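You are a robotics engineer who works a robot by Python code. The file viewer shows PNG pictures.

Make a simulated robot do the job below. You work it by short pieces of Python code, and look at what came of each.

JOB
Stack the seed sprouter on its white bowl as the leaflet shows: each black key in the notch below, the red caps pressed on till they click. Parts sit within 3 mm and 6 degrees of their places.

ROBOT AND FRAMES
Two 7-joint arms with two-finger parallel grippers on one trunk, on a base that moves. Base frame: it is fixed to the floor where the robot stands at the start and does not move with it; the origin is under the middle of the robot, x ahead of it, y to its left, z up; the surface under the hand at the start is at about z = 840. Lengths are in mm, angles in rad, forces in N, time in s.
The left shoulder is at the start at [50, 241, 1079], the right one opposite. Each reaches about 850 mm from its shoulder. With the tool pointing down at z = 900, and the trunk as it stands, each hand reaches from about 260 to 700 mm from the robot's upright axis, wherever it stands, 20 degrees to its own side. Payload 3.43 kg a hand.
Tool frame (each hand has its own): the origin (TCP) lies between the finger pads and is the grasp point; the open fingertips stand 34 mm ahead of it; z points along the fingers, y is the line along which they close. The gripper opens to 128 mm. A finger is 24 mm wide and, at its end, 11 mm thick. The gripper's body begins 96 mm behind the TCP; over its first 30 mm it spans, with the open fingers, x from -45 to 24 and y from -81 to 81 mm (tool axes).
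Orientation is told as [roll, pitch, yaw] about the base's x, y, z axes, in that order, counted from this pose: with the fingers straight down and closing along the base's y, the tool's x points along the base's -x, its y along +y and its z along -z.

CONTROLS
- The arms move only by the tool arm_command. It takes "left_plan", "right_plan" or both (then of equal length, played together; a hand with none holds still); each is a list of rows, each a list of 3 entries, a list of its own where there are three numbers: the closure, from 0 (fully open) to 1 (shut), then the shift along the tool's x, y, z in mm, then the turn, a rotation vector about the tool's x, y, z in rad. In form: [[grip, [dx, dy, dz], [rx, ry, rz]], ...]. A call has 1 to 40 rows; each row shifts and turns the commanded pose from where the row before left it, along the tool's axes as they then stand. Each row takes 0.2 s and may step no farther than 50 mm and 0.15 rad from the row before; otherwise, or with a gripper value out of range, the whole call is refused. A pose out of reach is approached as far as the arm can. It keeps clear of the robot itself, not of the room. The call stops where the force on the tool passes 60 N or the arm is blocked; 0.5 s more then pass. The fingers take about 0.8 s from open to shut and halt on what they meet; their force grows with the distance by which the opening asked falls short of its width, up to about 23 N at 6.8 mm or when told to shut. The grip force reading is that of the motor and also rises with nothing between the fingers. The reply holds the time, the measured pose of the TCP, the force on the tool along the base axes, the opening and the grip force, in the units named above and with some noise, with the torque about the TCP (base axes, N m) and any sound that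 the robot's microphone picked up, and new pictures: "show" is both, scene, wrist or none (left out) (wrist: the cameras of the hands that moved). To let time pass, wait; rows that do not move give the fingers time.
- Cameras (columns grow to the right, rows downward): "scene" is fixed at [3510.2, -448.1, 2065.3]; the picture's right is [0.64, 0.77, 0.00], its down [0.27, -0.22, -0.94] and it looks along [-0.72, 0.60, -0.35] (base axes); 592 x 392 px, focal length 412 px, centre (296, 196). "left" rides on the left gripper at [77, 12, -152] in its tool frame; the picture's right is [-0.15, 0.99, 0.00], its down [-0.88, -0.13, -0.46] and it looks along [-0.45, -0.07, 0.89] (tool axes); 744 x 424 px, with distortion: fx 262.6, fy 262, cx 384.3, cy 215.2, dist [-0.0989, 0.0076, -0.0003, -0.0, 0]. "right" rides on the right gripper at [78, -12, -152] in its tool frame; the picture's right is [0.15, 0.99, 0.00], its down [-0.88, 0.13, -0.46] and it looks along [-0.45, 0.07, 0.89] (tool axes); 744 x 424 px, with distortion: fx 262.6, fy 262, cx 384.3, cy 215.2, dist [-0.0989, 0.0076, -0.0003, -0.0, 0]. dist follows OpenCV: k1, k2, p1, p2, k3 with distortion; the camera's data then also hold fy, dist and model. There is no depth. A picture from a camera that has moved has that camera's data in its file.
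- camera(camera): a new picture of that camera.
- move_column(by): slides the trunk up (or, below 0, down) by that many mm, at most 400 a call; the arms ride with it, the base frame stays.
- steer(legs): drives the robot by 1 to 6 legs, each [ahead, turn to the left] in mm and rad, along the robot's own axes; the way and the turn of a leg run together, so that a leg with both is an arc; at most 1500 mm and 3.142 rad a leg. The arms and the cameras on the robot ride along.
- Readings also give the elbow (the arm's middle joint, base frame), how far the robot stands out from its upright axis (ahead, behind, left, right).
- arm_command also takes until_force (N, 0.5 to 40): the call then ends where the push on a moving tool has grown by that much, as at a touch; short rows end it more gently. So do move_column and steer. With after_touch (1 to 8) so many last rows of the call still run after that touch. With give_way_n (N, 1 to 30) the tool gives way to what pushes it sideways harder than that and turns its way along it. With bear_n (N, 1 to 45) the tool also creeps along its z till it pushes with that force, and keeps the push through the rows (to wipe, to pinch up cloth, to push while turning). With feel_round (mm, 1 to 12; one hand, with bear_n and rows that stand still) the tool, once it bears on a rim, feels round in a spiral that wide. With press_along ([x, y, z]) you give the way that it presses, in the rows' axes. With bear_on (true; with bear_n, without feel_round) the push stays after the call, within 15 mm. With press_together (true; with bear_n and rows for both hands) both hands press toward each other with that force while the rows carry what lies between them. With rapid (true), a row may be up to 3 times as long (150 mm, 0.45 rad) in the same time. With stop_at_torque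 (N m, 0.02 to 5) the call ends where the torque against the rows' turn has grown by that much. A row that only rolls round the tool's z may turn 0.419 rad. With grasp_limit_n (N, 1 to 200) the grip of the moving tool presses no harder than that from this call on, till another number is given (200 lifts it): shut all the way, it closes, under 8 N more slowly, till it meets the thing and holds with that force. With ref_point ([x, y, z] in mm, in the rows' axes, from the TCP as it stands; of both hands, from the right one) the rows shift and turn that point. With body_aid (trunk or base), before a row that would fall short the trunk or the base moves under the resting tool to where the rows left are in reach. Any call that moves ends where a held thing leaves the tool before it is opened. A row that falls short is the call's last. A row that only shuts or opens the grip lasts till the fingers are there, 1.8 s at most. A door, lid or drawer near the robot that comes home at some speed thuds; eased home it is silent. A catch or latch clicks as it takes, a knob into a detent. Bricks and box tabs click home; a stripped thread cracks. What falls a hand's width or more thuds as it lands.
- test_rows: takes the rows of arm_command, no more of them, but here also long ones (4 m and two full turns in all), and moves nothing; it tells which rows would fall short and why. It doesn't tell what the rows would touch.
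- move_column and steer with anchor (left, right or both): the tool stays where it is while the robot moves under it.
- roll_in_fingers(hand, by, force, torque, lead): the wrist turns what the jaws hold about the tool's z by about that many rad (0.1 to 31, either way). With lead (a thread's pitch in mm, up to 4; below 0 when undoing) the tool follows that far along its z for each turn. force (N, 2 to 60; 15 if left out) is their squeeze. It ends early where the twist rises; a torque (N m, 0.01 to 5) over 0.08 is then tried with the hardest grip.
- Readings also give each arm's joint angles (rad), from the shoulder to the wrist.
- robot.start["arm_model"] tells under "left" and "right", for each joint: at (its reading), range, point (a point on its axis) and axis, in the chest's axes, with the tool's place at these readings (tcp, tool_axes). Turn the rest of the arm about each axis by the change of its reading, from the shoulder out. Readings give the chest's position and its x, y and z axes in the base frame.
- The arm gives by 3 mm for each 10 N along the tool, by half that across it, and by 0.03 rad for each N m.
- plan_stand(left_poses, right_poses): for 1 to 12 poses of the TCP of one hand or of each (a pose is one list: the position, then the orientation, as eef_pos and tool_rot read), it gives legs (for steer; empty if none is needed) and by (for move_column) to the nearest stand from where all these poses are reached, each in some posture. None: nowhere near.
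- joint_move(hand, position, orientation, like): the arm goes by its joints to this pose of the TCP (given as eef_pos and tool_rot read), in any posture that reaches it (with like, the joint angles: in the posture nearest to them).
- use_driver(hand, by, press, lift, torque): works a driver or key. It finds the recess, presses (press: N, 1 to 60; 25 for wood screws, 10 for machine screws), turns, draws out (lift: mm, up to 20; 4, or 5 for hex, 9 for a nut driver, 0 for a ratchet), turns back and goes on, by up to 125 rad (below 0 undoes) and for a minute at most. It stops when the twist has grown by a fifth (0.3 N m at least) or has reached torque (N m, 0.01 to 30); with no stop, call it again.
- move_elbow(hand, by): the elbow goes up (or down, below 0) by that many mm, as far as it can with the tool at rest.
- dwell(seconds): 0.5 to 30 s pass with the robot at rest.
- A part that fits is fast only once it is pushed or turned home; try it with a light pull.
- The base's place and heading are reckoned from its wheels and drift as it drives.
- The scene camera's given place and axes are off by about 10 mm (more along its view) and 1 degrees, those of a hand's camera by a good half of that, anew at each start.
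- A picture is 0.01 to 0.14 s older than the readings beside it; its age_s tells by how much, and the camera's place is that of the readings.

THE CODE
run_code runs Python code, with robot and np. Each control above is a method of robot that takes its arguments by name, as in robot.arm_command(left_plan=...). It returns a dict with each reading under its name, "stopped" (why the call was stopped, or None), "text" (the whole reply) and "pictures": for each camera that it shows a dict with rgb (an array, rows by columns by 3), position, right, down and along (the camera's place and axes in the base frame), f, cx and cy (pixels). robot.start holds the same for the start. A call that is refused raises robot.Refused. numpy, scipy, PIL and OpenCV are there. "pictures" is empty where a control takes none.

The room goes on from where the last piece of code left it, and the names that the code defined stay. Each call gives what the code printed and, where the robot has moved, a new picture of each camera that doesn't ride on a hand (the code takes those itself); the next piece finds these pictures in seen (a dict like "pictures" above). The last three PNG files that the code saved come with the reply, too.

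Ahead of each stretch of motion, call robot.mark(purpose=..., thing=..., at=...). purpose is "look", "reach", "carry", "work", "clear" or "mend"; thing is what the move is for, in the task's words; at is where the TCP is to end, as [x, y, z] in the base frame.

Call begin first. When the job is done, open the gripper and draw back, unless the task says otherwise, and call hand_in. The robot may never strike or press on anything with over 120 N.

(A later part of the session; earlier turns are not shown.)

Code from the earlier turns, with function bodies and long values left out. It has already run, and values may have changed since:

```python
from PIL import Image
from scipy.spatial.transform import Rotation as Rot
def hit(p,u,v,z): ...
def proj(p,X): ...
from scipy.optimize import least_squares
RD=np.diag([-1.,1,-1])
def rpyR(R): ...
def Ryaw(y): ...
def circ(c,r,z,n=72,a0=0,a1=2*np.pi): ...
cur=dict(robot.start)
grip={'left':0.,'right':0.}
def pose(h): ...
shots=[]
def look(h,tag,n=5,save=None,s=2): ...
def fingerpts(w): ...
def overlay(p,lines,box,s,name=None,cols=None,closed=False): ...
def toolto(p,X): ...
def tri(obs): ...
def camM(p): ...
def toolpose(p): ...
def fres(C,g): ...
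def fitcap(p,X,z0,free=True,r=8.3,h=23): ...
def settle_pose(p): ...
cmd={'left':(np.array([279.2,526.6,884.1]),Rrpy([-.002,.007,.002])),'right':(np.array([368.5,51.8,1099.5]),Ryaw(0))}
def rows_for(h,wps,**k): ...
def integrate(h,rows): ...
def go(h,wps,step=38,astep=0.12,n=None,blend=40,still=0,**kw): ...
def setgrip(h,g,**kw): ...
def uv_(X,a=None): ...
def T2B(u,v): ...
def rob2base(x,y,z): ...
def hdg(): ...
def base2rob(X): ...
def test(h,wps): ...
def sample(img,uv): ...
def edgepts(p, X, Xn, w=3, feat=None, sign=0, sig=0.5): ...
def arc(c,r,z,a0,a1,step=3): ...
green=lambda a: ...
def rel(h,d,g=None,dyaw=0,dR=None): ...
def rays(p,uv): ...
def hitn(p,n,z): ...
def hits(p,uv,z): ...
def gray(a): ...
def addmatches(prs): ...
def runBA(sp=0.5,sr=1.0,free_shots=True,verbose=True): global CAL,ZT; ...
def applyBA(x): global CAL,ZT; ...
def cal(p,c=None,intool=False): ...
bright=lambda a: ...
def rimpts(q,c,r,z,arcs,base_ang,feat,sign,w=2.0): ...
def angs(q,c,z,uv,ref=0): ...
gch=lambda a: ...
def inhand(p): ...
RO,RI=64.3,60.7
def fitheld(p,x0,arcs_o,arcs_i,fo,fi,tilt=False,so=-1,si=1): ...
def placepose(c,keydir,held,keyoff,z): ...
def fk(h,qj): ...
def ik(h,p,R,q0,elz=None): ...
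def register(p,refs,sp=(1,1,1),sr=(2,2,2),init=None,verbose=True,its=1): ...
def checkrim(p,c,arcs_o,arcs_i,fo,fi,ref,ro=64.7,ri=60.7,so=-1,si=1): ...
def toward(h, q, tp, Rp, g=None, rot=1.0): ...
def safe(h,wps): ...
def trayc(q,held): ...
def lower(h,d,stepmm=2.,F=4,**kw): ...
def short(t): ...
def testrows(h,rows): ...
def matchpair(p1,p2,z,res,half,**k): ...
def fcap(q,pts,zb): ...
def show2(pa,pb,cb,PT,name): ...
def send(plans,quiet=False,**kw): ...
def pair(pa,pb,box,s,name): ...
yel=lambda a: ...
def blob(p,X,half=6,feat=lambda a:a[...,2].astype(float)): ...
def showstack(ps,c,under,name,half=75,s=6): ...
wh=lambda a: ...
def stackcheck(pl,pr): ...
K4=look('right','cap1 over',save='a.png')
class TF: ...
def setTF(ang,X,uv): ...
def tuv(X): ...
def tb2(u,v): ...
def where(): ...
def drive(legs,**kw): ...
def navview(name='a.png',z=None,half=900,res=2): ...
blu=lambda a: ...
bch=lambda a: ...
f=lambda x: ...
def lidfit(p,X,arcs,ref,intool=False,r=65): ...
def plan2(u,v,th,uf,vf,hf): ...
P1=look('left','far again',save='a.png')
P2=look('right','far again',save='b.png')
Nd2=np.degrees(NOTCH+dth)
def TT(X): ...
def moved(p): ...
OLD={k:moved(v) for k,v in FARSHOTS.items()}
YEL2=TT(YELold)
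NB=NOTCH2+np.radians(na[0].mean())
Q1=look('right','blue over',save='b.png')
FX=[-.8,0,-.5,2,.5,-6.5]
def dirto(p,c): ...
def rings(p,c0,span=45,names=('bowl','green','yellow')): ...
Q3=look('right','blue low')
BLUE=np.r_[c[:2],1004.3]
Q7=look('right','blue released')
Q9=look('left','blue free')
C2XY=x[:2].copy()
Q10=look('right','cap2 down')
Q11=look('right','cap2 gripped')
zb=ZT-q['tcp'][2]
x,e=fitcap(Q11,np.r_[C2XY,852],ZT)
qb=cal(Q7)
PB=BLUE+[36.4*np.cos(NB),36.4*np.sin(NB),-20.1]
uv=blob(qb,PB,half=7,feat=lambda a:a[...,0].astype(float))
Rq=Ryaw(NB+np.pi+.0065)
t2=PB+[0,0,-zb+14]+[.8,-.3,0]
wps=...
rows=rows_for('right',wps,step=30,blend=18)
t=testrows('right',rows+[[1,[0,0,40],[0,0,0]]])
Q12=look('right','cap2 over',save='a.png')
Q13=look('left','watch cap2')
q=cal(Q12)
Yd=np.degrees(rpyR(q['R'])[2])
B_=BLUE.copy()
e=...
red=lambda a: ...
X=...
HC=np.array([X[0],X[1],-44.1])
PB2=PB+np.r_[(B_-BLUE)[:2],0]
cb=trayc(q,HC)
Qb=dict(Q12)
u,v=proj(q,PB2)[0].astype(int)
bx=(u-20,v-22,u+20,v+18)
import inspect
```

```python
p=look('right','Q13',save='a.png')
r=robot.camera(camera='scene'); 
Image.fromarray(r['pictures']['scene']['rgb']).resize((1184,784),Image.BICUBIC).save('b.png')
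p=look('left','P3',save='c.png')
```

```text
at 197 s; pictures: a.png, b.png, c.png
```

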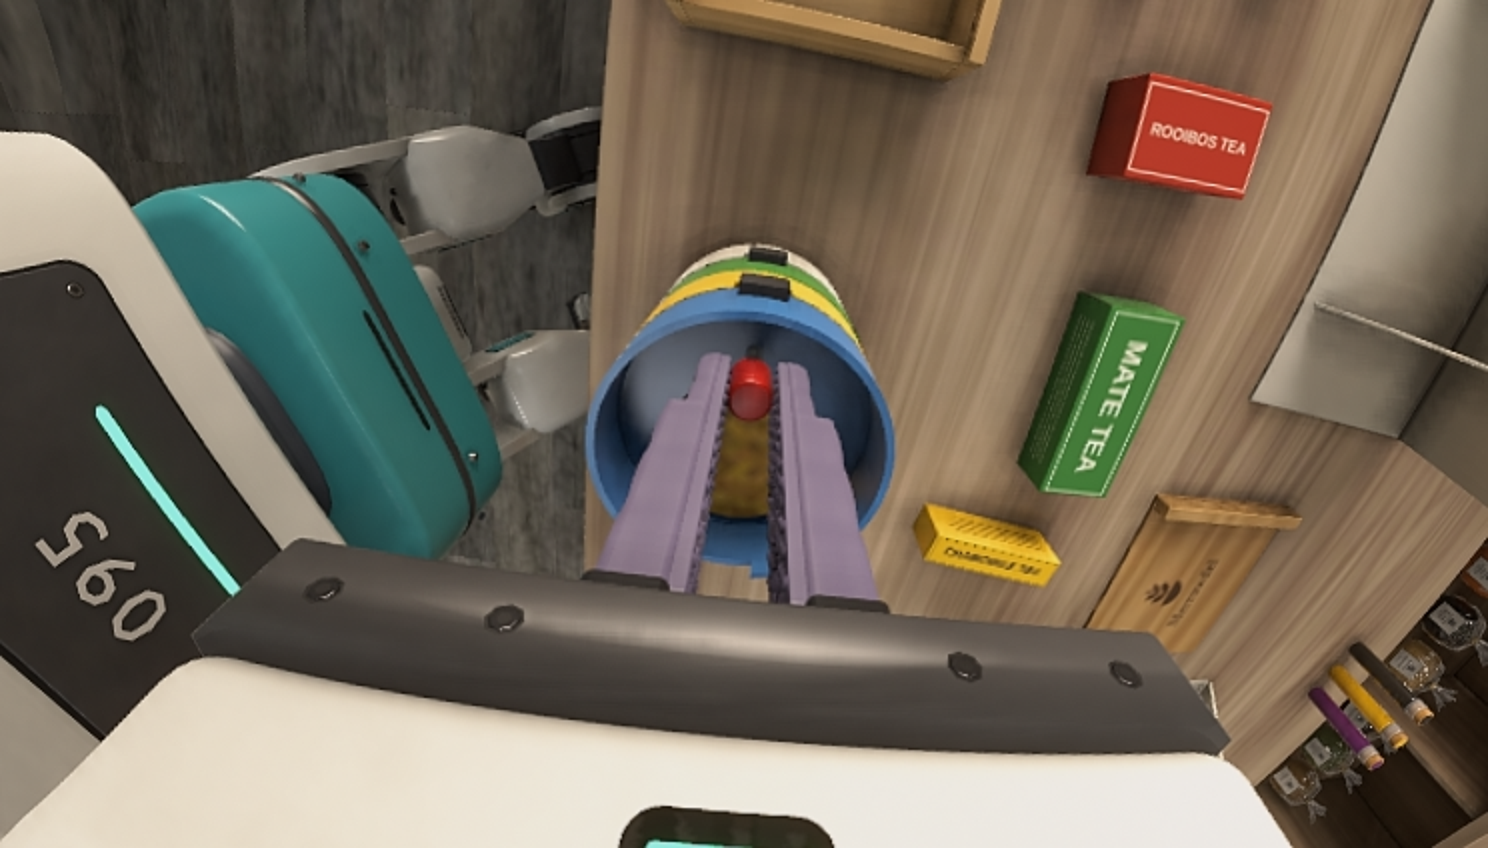

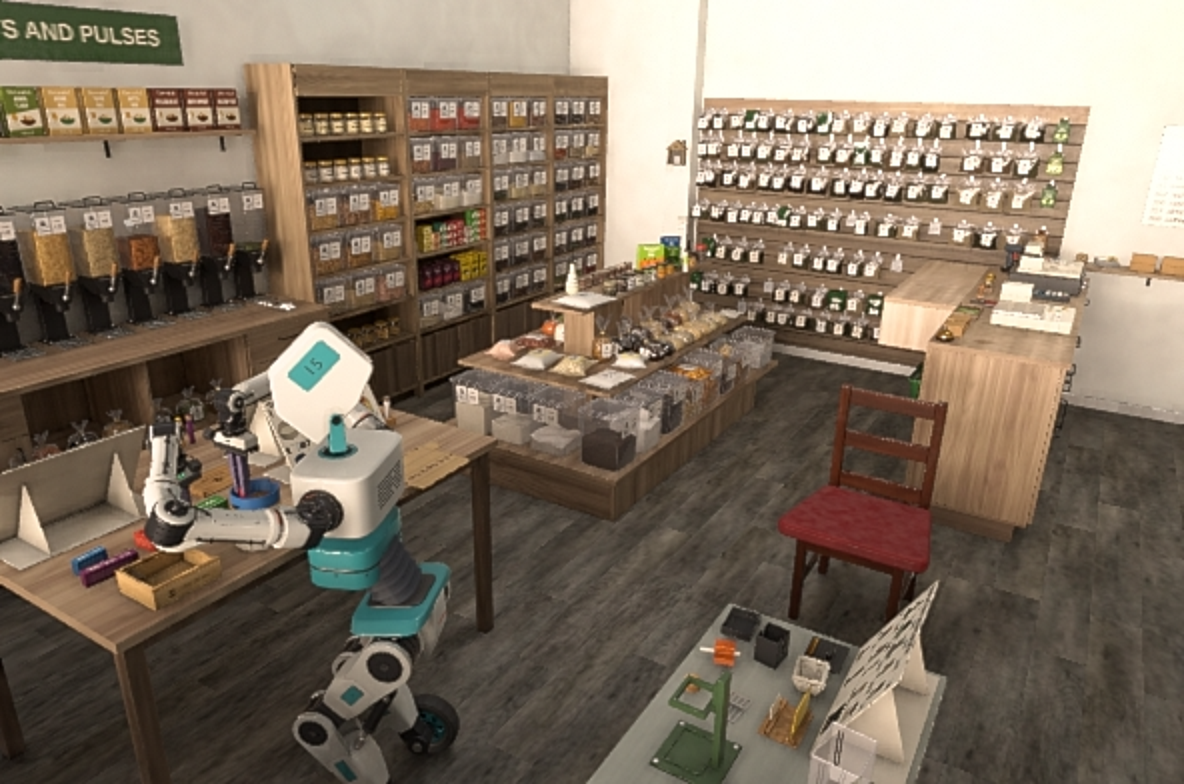

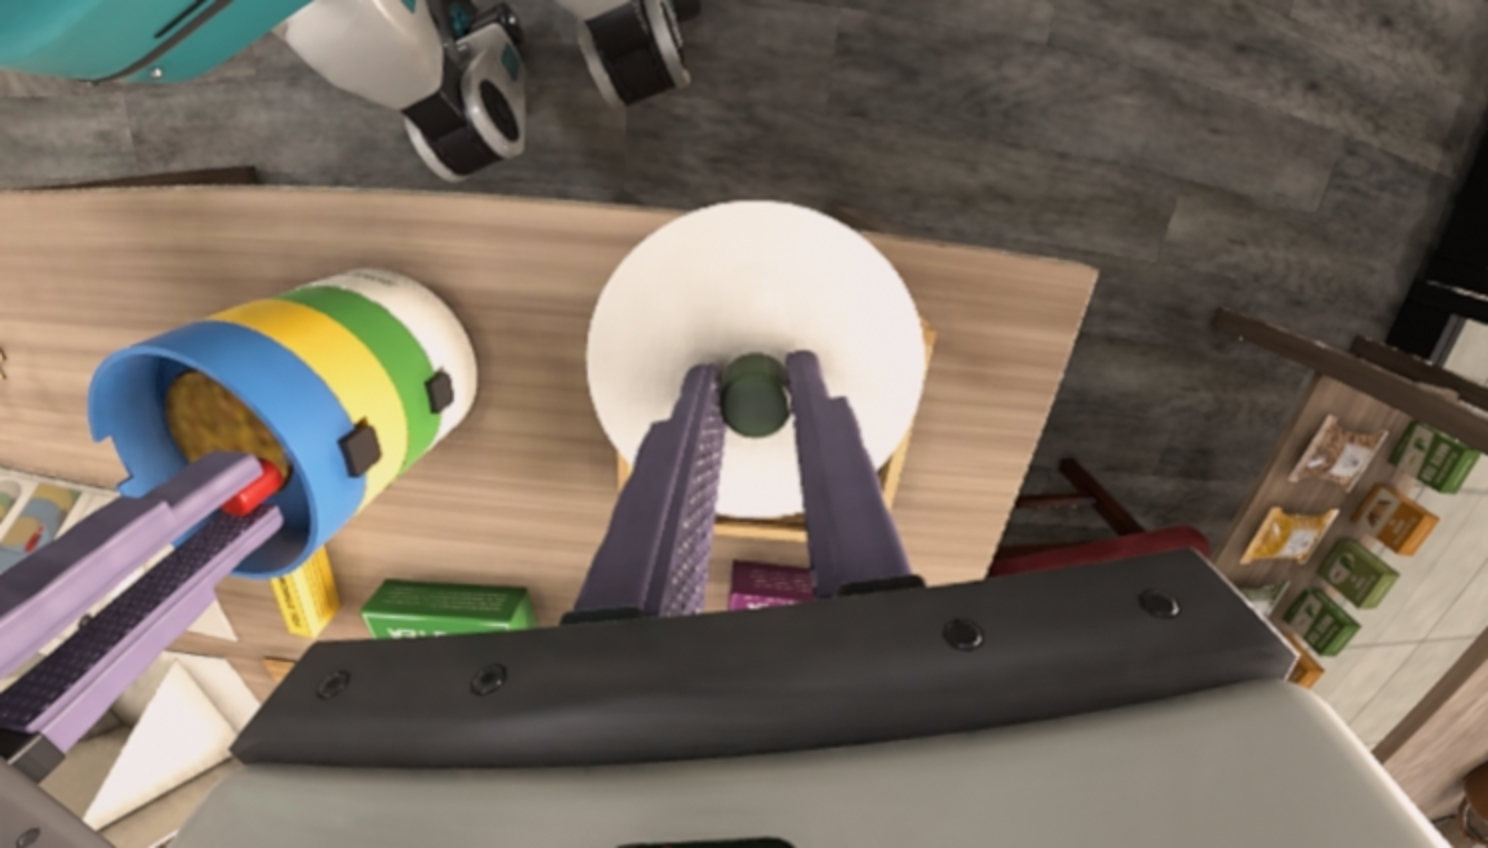

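```python
robot.mark(purpose='carry',thing='red cap',at=(cmd['right'][0]+[0,0,-10]).tolist())
go('right',[rel('right',[0,0,-10])],n=3)
p=look('right','Q14')
Q14=p
register(p,[Q12,Q1,Q3],init=Q12.get('fix',FX))
q=cal(p); q12=cal(Q12)
for qq in (q12,q):
    cb=qq['tcp']+qq['R']@np.array([0,0,0])
    print(qq['tcp'], rpyR(qq['R']) if False else '')
print(HC)
im=Image.fromarray(p['rgb']).crop((335,150,415,230)).resize((960,960),Image.BICUBIC); 
a=np.asarray(im).astype(float); Image.fromarray(np.clip(255*(a/255)**.6,0,255).astype('uint8')).save('a.png')
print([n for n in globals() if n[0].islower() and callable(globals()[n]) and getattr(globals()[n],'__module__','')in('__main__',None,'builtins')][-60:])
```

```text
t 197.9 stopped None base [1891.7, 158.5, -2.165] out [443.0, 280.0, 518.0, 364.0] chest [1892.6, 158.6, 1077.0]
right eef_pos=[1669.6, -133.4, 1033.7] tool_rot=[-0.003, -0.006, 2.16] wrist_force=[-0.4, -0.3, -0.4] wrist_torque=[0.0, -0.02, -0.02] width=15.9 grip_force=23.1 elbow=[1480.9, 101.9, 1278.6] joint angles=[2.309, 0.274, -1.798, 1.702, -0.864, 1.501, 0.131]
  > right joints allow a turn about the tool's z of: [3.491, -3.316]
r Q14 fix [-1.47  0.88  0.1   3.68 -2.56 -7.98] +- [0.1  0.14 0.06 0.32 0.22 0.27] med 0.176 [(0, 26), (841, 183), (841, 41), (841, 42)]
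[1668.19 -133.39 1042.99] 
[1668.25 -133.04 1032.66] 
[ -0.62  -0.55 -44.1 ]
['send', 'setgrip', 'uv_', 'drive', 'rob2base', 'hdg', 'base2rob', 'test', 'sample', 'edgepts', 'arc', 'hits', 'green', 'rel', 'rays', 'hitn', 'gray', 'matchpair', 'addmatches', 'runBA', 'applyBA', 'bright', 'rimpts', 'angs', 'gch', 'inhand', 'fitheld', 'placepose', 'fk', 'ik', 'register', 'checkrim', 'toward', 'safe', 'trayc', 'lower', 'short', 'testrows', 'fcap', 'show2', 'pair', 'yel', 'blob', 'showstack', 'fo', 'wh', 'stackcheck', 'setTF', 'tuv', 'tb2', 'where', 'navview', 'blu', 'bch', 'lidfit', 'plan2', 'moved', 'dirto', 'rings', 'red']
at 198 s; pictures: scene, a.png
```

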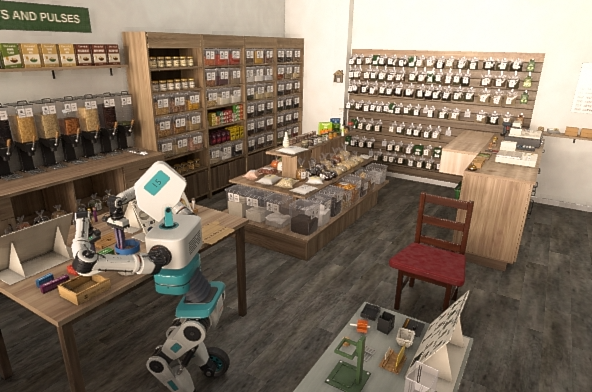

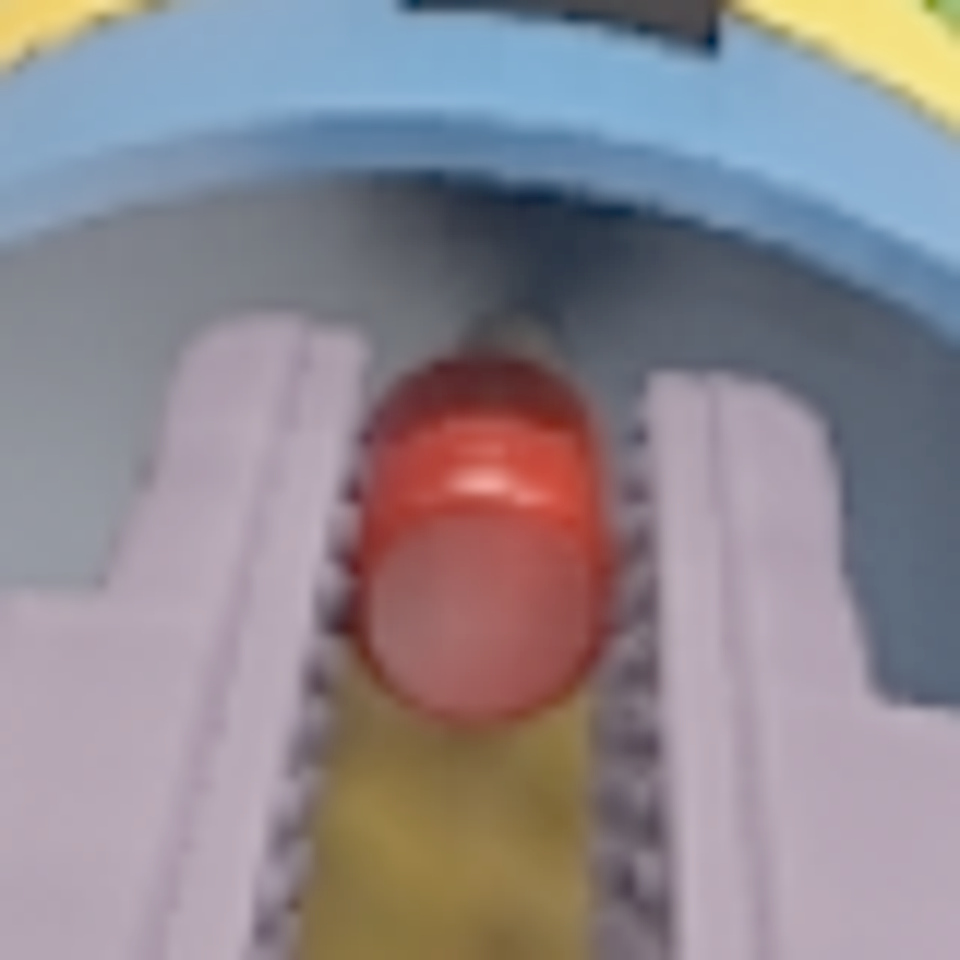

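```python
robot.mark(purpose='work',thing='red cap',at=(cmd['right'][0]+[0,0,-25]).tolist())
r=lower('right',18,stepmm=3.,F=6)
print(cmd['right'][0])
```

```text
t 199.6 stopped None base [1891.7, 158.5, -2.165] out [443.0, 280.0, 518.0, 365.0] chest [1892.6, 158.7, 1077.0]
right eef_pos=[1670.3, -131.9, 1014.9] tool_rot=[-0.003, -0.006, 2.16] wrist_force=[-0.5, -1.0, 0.3] wrist_torque=[0.03, -0.01, 0.0] width=15.9 grip_force=23.4 elbow=[1476.5, 98.5, 1273.3] joint angles=[2.286, 0.279, -1.815, 1.744, -0.892, 1.461, 0.15]
  > right joints allow a turn about the tool's z of: [3.491, -3.316]
[1669.2  -133.68 1014.28]
at 200 s; pictures: scene
```

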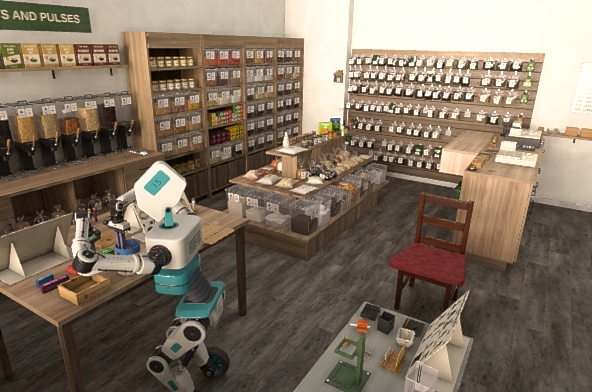

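```python
r=lower('right',15,stepmm=1.5,F=16)
print(r['text'])
print(cmd['right'][0])
p=look('right','Q15',save='a.png')
```

```text
!! resync right [1669.2  -133.68  999.28]
t 201.8 stopped stopped in row 8 (right hand): the force on the tool changed by as much as was asked; the commanded pose now lies on the row's line, as far along as the tool got base [1891.7, 158.5, -2.165] out [443.0, 280.0, 518.0, 364.0] chest [1892.6, 158.6, 1076.9]
right eef_pos=[1669.3, -133.8, 1012.4] tool_rot=[-0.001, -0.006, 2.16] wrist_force=[-0.9, 0.2, -0.1] wrist_torque=[-0.08, 0.06, 0.05] width=15.9 grip_force=23.5 elbow=[1480.5, 98.1, 1271.4] joint angles=[2.279, 0.278, -1.815, 1.744, -0.901, 1.457, 0.154]
  > right joints allow a turn about the tool's z of: [3.491, -3.316]
  > heard: snap
  > stopped in row 8 (right hand): the force on the tool changed by as much as was asked; the commanded pose now lies on the row's line, as far along as the tool got
t: 201.8
left_eef_pos: [1847.1, -289.0, 1042.6]
left_tool_rot: [0.0, 0.002, -2.342]
left_wrist_force: [0.5, 0.0, 0.0]
left_wrist_torque: [0.0, 0.02, -0.03]
left_width: 24.2
left_grip_force: 22.8
left_joint angles: [2.084, 0.831, -1.553, 1.841, 2.025, -1.854, 0.904]
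left_elbow: [2132.5, -300.4, 1188.2]
right_eef_pos: [1669.3, -133.8, 1012.4]
right_tool_rot: [-0.001, -0.006, 2.16]
right_wrist_force: [-0.9, 0.2, -0.1]
right_wrist_torque: [-0.08, 0.06, 0.05]
right_width: 15.9
right_grip_force: 23.5
right_joint angles: [2.279, 0.278, -1.815, 1.744, -0.901, 1.457, 0.154]
right_elbow: [1480.5, 98.1, 1271.4]
right joints allow a turn about the tool's z of: [3.491, -3.316]
trunk travel left (down, up): [-249.0, 152.0]
robot x, y, heading: [1891.7, 158.5, -2.165]
stands out: [443.0, 280.0, 518.0, 364.0]
chest position: [1892.6, 158.6, 1076.9]
chest axes: [[-0.5618, -0.8273, 0.0], [0.8273, -0.5618, 0.0], [0.0, 0.0, 1.0]]
heard: snap
stopped in row 8 (right hand): the force on the tool changed by as much as was asked; the commanded pose now lies on the row's line, as far along as the tool got
[1669.3 -133.8 1012.4]
at 202 s; pictures: scene, a.png
```

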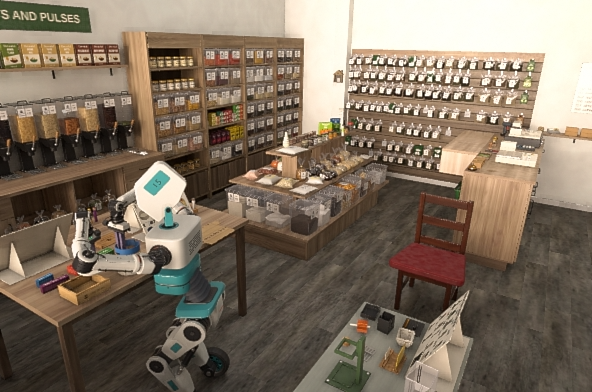

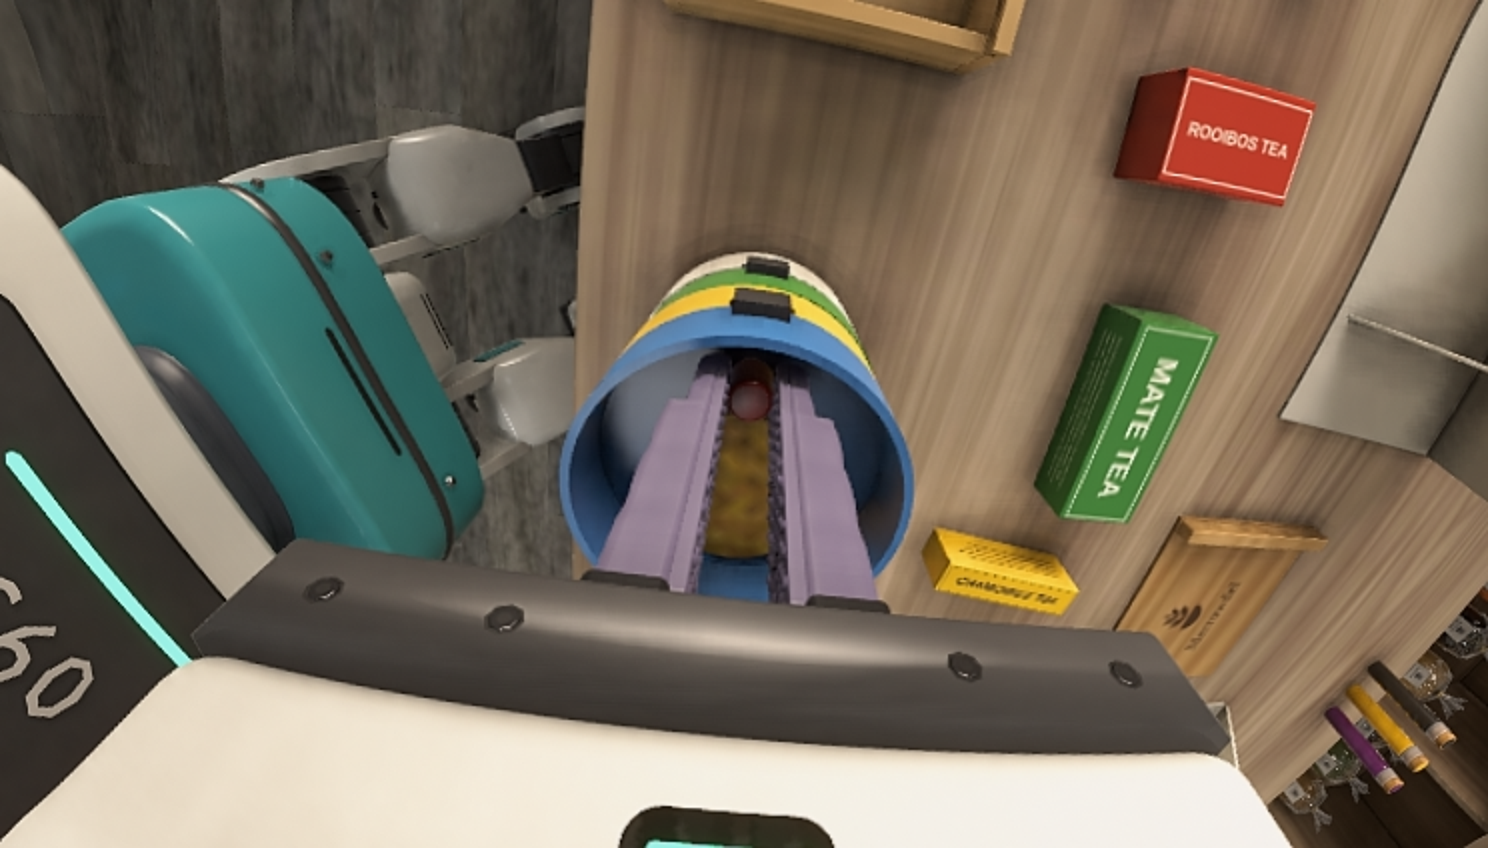

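```python
H=hdg()
Rr=Ryaw(H-np.radians(10))
def Rmid(R0,R1,t): return Rot.from_rotvec(t*Rot.from_matrix(R1@R0.T).as_rotvec()).as_matrix()@R0
w1=rel('right',[0,0,62],g=.815)
w2=(rob2base(390,-180,1085),Rmid(cmd['right'][1],Rr,.5),.7)
w3=(rob2base(400,-285,1050),Rr,.6)
print(base2rob(cmd['right'][0]) if True else '')
print(test('right',[w1,w2,w3]))
for tag,p,z,uvs in (('leaflet',shots[-1],ZT,[(641,208),(713,226),(743,0)]),):
    for uv in uvs: print(uv, base2rob(hits(p,np.array([uv],float),z)[0]))
```

```text
[ 367.34  -20.47 1012.4 ]
every row is in reach
(641, 208) [ 727.37 -183.59  841.34]
(713, 226) [ 900.39 -260.27  841.34]
(743, 0) [847.08  82.27 841.34]
at 202 s; pictures: scene
```

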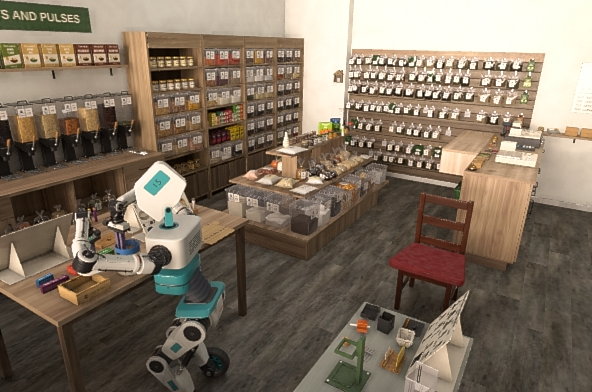

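```python
P3=[s for s in shots if s.get('tag')=='P3'][-1]
for uv in [(118,320),(0,244),(55,249),(100,330),(133,335)]:
    print(uv, base2rob(hits(P3,np.array([uv],float),ZT)[0]))
r=robot.camera(camera='scene'); sc=r['pictures']['scene']
def prj(p,X):
    d=np.array(X,float)-p['position']; z=d@p['along']; return p['cx']+p['f']*(d@p['right'])/z, p['cy']+p['f']*(d@p['down'])/z
from PIL import ImageDraw
im=Image.fromarray(sc['rgb']).crop((60,170,220,290)).resize((1280,960),Image.BICUBIC); d=ImageDraw.Draw(im)
for X in [rob2base(400,-285,1006),rob2base(400,-285,ZT),rob2base(325,-420,ZT),rob2base(353,-54,1004)]:
    u,v=prj(sc,X); u=(u-60)*8; v=(v-170)*8; d.ellipse((u-5,v-5,u+5,v+5),outline='red',width=2)
im.save('a.png')
print([ (s.get('tag'),s['hand'][0]) for s in shots[-25:]])
```

```text
(118, 320) [ 555.41 -484.07  841.34]
(0, 244) [ 286.56 -668.01  841.34]
(55, 249) [ 352.97 -482.82  841.34]
(100, 330) [ 572.12 -582.86  841.34]
(133, 335) [ 606.54 -484.45  841.34]
[('nav', 'l'), ('nav', 'r'), ('nav', 'l'), ('nav', 'r'), ('nav', 'l'), ('nav', 'r'), ('far again', 'l'), ('far again', 'r'), ('blue over', 'r'), ('blue over', 'l'), ('blue low', 'r'), ('blue low', 'l'), ('blue seated', 'r'), ('blue seated', 'l'), ('blue released', 'r'), ('cap2 hover', 'r'), ('blue free', 'l'), ('cap2 down', 'r'), ('cap2 gripped', 'r'), ('cap2 over', 'r'), ('watch cap2', 'l'), ('Q13', 'r'), ('P3', 'l'), ('Q14', 'r'), ('Q15', 'r')]
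at 202 s; pictures: a.png
```

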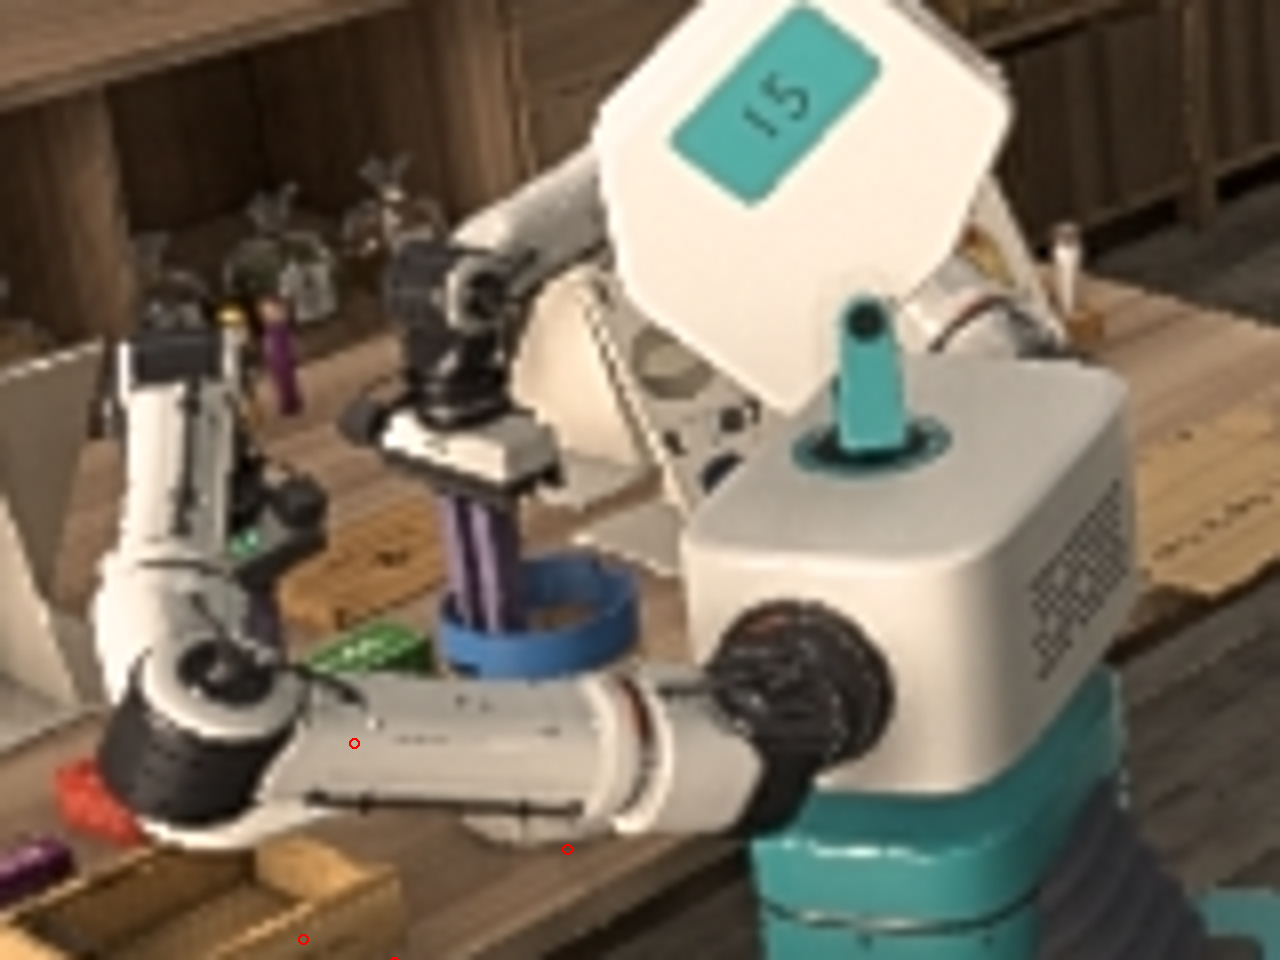

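```python
Rr=Ryaw(H-np.radians(3))
w1=rel('right',[0,0,66],g=.815)
w2=(rob2base(368,-165,1088),Rmid(cmd['right'][1],Rr,.5),.7)
w3=(rob2base(370,-280,1065),Rr,.6)
# left: lid over the stack
q=cal(P3); print(P3.get('fix'))
P3['fix']=np.array(FX,float); register(P3,[P1,Q1,Q3],init=P1.get('fix',FX))
print(rings(P3,YEL2,45,names=('bowl','green','yellow','blue')))
q=cal(P3); print(q['tcp'],Rot.from_matrix(q['R']@Ryaw(H-np.radians(10)).T).as_rotvec())
print(test('right',[w1,w2,w3]))
ip=inhand(P3)
print(lidfit(P3,[-.85,.1,-38.5],[(110,250),(-15,15)],0,intool=True) if False else '')
```

```text
None
l P3 fix [-1.58 -1.28 -0.91  1.95 -0.13 -5.8 ] +- [0.07 0.09 0.07 0.16 0.14 0.09] med 0.085 [(0, 92), (841, 161), (841, 37), (841, 42)]
{'bowl': ([-0.8, -0.12], 0.14), 'green': ([-1.03, 0.1], 0.29), 'yellow': ([-0.11, -0.07], 0.21), 'blue': ([-1.14, 0.89], 0.11)}
[1844.02 -289.8  1042.26] [ 0.   -0.   -0.01]
every row is in reach
at 202 s; pictures: scene
```

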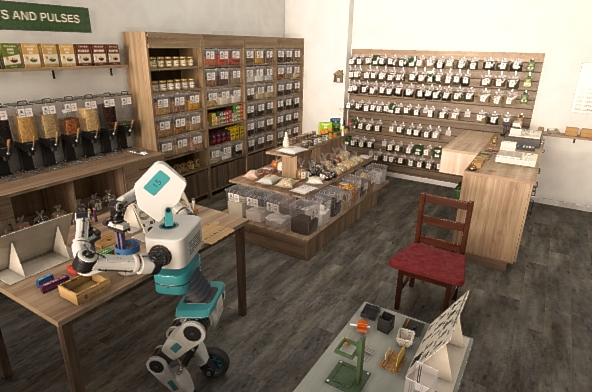

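```python
robot.mark(purpose='clear',thing='red cap',at=np.array(w3[0]).tolist())
rows=[[.815,[0,0,0],[0,0,0]]]*3
g0=grip['right']; grip['right']=.815
rows+=rows_for('right',[w1,w2,w3],step=38,astep=.13,blend=30)
grip['right']=g0
print(len(rows)); 
P=cmd['right'][0].copy(); R=cmd['right'][1].copy()
for g,d,t in rows:
    P=P+R@np.array(d); R=R@Rot.from_rotvec(t).as_matrix(); print(round(g,2),base2rob(P),round(np.linalg.norm(t),3))
print(testrows('right',rows))
```

```text
22
0.81 [ 367.34  -20.47 1012.4 ] 0.0
0.81 [ 367.34  -20.47 1012.4 ] 0.0
0.81 [ 367.34  -20.47 1012.4 ] 0.0
0.81 [ 367.34  -20.47 1025.1 ] 0.0
0.81 [ 367.34  -20.58 1052.08] 0.0
0.81 [ 367.38  -27.61 1075.26] 0.035
0.8 [ 367.45  -44.53 1080.  ] 0.124
0.78 [ 367.54  -63.33 1081.25] 0.124
0.77 [ 367.62  -82.12 1082.5 ] 0.124
0.75 [ 367.71 -100.91 1083.74] 0.124
0.74 [ 367.79 -119.71 1084.99] 0.124
0.72 [ 367.88 -138.5  1086.24] 0.124
0.71 [ 367.98 -157.07 1087.23] 0.124
0.69 [ 368.16 -173.74 1086.14] 0.124
0.68 [ 368.41 -188.78 1083.24] 0.124
0.67 [ 368.67 -203.73 1080.25] 0.124
0.65 [ 368.93 -218.69 1077.26] 0.124
0.64 [ 369.19 -233.64 1074.27] 0.124
0.63 [ 369.45 -248.6  1071.28] 0.124
0.61 [ 369.71 -263.55 1068.29] 0.124
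0.6 [ 369.91 -274.77 1066.05] 0.093
0.6 [ 370. -280. 1065.] 0.043
every row is in reach
at 202 s; pictures: scene
```

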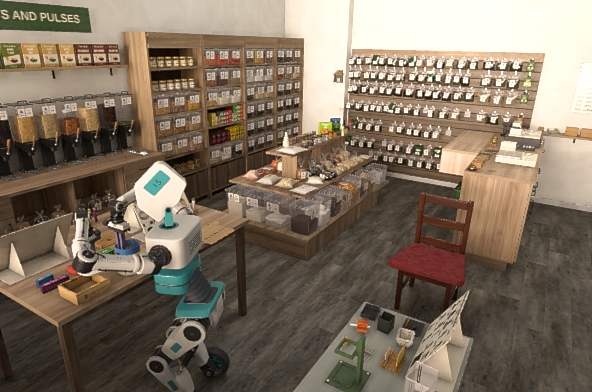

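```python
r=send({'right':rows[1:]})
Q16=look('right','Q16',save='a.png')
P4=look('left','P4',save='b.png')
```

```text
t 206.9 stopped None base [1891.7, 158.5, -2.165] out [443.0, 280.0, 518.0, 558.0] chest [1892.5, 158.6, 1077.2]
right eef_pos=[1453.1, 9.3, 1064.7] tool_rot=[-0.002, 0.0, -2.214] wrist_force=[-0.3, -0.1, -0.3] wrist_torque=[0.0, 0.0, -0.02] width=50.5 grip_force=0.0 elbow=[1375.9, 276.4, 1185.4] joint angles=[2.227, 1.018, -1.63, 1.883, -1.07, 1.929, -2.147]
  > right joints allow a turn about the tool's z of: [5.411, -0.873]
at 207 s; pictures: scene, a.png, b.png
```

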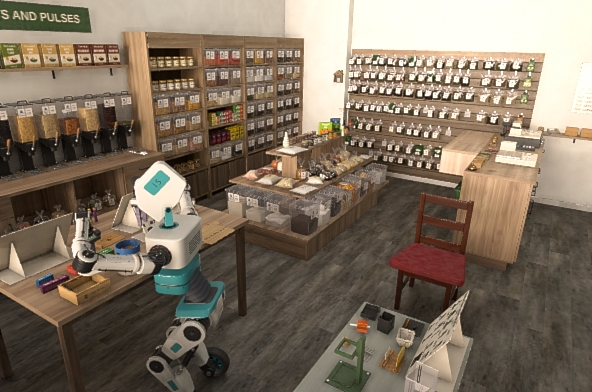

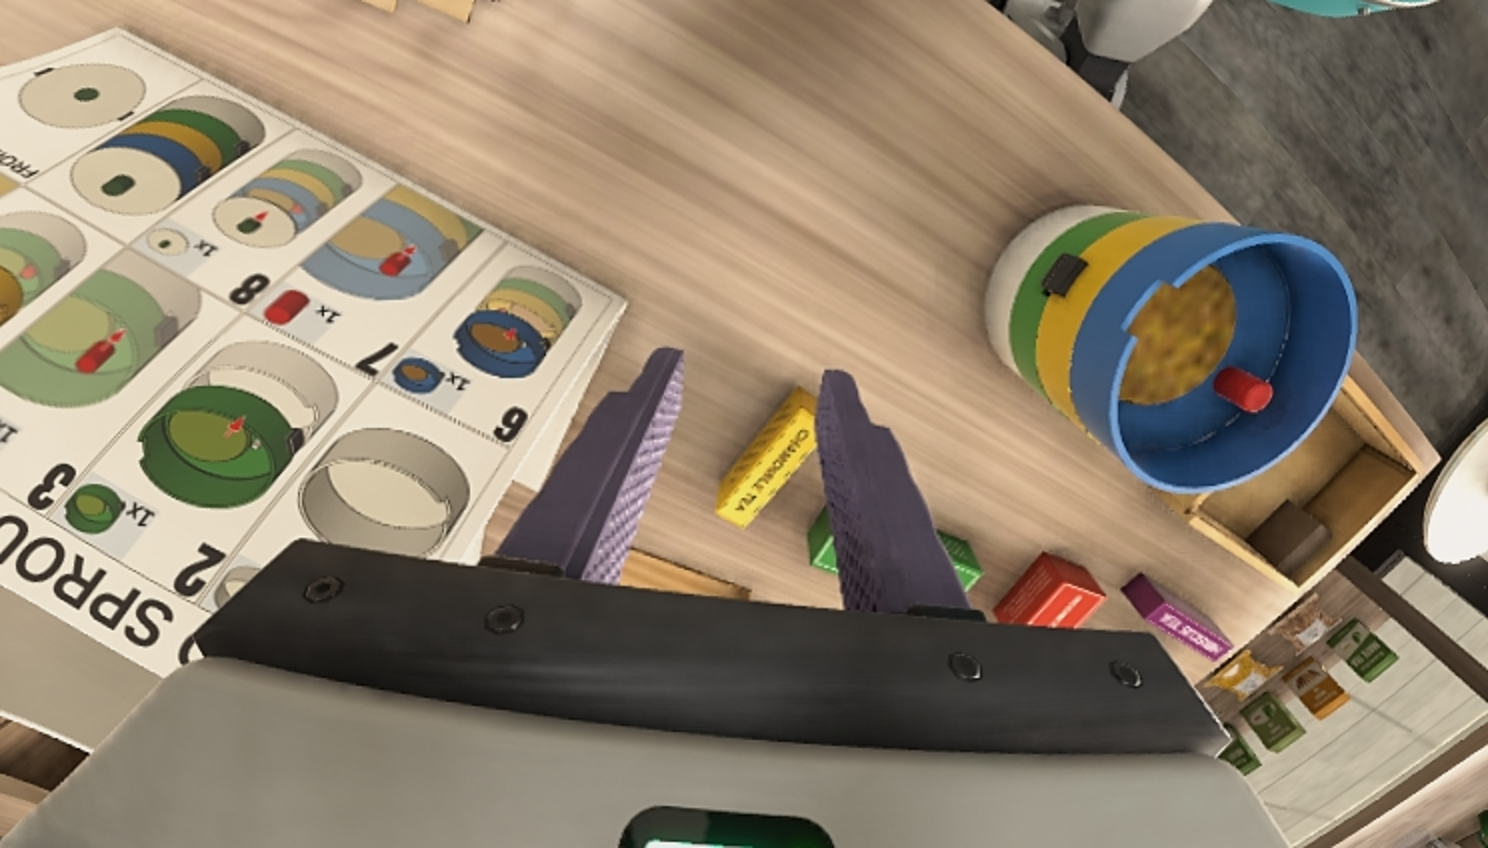

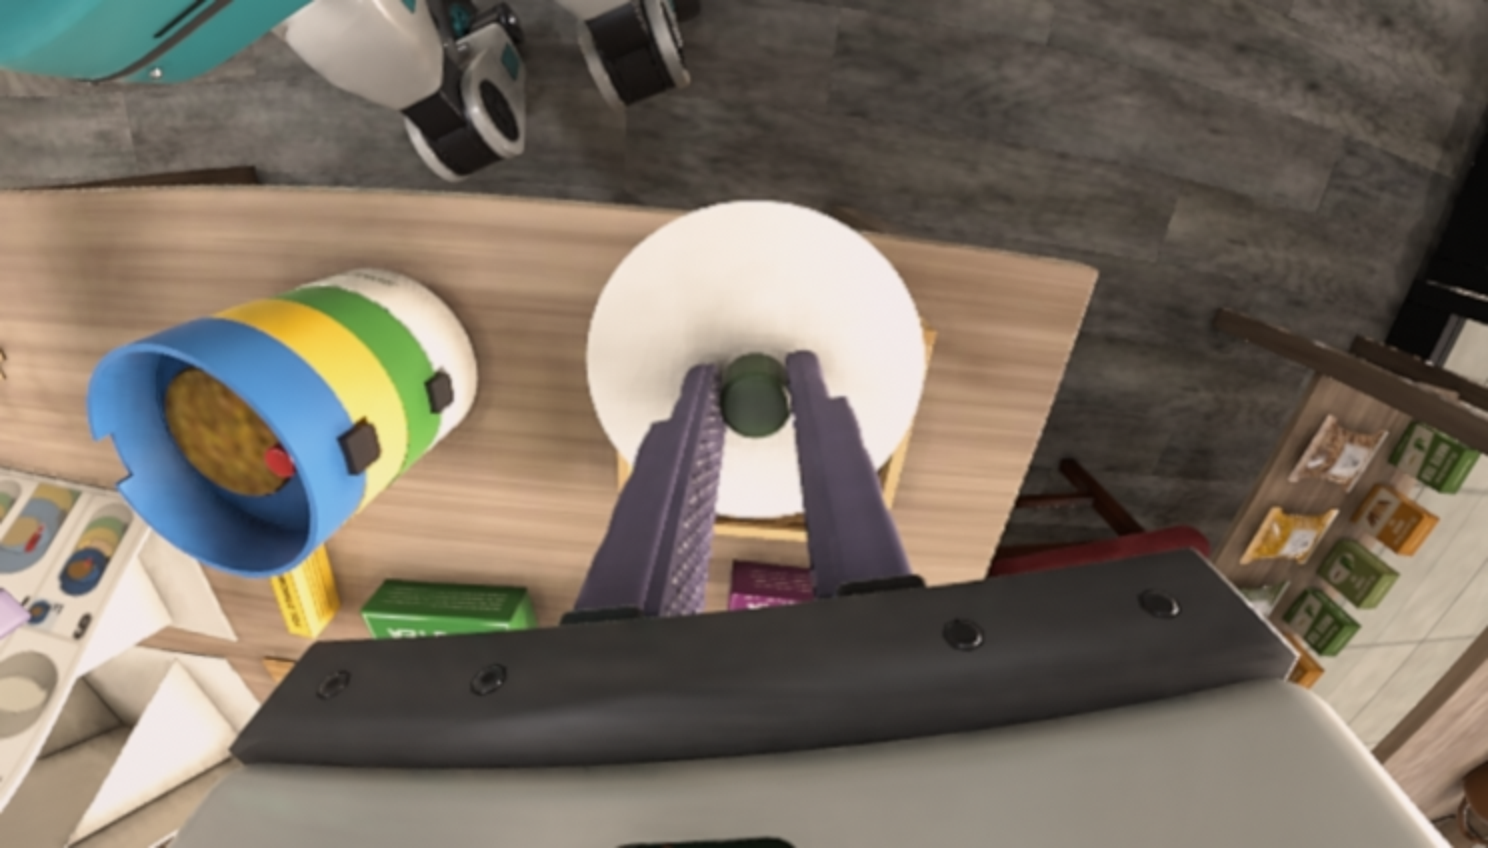

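```python
register(P4,[P1,Q1,Q3,P3],init=P3['fix'])
register(Q16,[P1,Q1,Q3,P3,Q12],init=FX,its=2)
print(rings(P4,YEL2,45,names=('bowl','green','yellow','blue')))
print(rings(Q16,YEL2,45,names=('bowl','green','yellow','blue')))
cB=np.r_[YEL2[:2],1004.3]
for p in (P4,Q16):
    a=dirto(p,cB)
    print(p['tag'],'far outer',checkrim(p,cB,[(110,140),(205,250)] if p is P4 else [(110,250)],[],blu,None,a,RO,RI,so=-1))
def drawc(p,circles,box,s,name):
    q=cal(p); im=Image.fromarray(p['rgb']).crop(box); im=im.resize((im.width*s,im.height*s),Image.BICUBIC); d=ImageDraw.Draw(im)
    for c,r,col in circles:
        t=np.radians(np.arange(0,360,4)); X=np.c_[c[0]+r*np.cos(t),c[1]+r*np.sin(t),np.full(len(t),c[2])]
        for u,v in uv_(q,X): u=(u+.5-box[0])*s; v=(v+.5-box[1])*s; d.ellipse((u-1.2,v-1.2,u+1.2,v+1.2),fill=col)
    im.save(name)
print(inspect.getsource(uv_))
drawc(Q16,[(cB,RO,'red'),(cB,RI,'red')],(485,90,695,260),6,'a.png')
drawc(P4,[(cB,RO,'red'),(cB,RI,'red')],(35,125,245,295),6,'b.png')
```

```text
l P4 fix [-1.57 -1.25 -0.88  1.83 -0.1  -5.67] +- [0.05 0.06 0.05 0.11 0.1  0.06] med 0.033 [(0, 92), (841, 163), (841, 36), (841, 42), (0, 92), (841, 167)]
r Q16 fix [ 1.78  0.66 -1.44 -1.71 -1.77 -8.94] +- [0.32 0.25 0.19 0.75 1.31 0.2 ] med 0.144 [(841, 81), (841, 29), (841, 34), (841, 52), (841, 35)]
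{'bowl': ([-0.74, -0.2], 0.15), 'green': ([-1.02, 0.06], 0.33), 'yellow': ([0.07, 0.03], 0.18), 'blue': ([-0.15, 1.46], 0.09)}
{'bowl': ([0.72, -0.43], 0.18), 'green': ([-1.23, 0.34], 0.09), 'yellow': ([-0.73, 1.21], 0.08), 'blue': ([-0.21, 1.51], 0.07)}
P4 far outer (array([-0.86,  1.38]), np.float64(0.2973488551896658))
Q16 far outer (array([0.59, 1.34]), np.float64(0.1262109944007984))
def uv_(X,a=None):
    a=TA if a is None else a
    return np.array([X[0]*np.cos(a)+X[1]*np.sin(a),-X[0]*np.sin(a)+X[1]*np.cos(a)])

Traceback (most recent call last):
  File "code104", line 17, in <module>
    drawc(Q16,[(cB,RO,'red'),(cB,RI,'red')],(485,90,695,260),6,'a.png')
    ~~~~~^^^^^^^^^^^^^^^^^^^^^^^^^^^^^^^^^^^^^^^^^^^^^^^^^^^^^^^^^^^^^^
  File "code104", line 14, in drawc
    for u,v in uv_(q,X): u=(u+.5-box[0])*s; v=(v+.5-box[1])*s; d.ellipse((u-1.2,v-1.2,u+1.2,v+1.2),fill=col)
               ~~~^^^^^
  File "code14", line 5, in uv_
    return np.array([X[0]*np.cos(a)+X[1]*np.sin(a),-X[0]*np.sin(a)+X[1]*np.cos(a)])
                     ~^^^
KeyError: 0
at 207 s; pictures: none, as the robot has not moved
```

```python
cB=np.r_[YEL2[:2]+[-.15,1.45],1004.3]
def circ(c,r): t=np.radians(np.arange(0,361,4)); return np.c_[c[0]+r*np.cos(t),c[1]+r*np.sin(t),np.full(len(t),c[2])]
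overlay(cal(Q16),[circ(cB,RO),circ(cB,RI)],(485,90,695,260),6,'a.png')
overlay(cal(P4),[circ(cB,RO),circ(cB,RI)],(35,125,245,295),6,'b.png')
q=cal(P4)
LH=np.array([-.85,.1,-38.5])
off=q['R']@RD.T@LH; print(off)
Rl=Ryaw(H-np.radians(10))
tp=np.r_[cB[:2]-off[:2],1064.]
wl3=toward('left',q,tp,q['R'],rot=0)
print(wl3[0], base2rob(wl3[0]))
p0=cmd['left'][0]
wl1=(np.r_[(p0+.3*(wl3[0]-p0))[:2],1078],wl3[1],1.)
wl2=(np.r_[(p0+.93*(wl3[0]-p0))[:2],1078],wl3[1],1.)
rows=rows_for('left',[wl1,wl2,wl3],step=32,blend=25)
P=cmd['left'][0].copy(); R=cmd['left'][1].copy()
for g,d,t in rows:
    P=P+R@np.array(d); R=R@Rot.from_rotvec(t).as_matrix(); print(round(g,2),base2rob(P),round(np.linalg.norm(t),3))
print(testrows('left',rows))
print(Rot.from_matrix(q['R']@Rl.T).as_rotvec()*1000)
```

```text
[  0.78   0.57 -38.5 ]
[1653.2  -100.75 1061.71] [ 348.99  -52.27 1061.71]
1.0 [ 392.39  204.78 1044.6 ] 0.0
1.0 [ 388.88  184.03 1054.45] 0.0
1.0 [ 384.21  156.37 1067.58] 0.0
1.0 [ 379.38  127.76 1076.41] 0.0
1.0 [ 374.28   97.56 1078.  ] 0.0
1.0 [ 369.13   67.01 1078.  ] 0.0
1.0 [ 363.97   36.46 1078.  ] 0.0
1.0 [ 358.81    5.92 1078.  ] 0.0
1.0 [ 353.77  -23.96 1076.17] 0.0
1.0 [ 350.36  -44.17 1068.78] 0.0
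1.0 [ 348.99  -52.27 1061.71] 0.0
every row is in reach
[ 0.82 -2.96 -7.04]
at 207 s; pictures: scene, a.png, b.png
```

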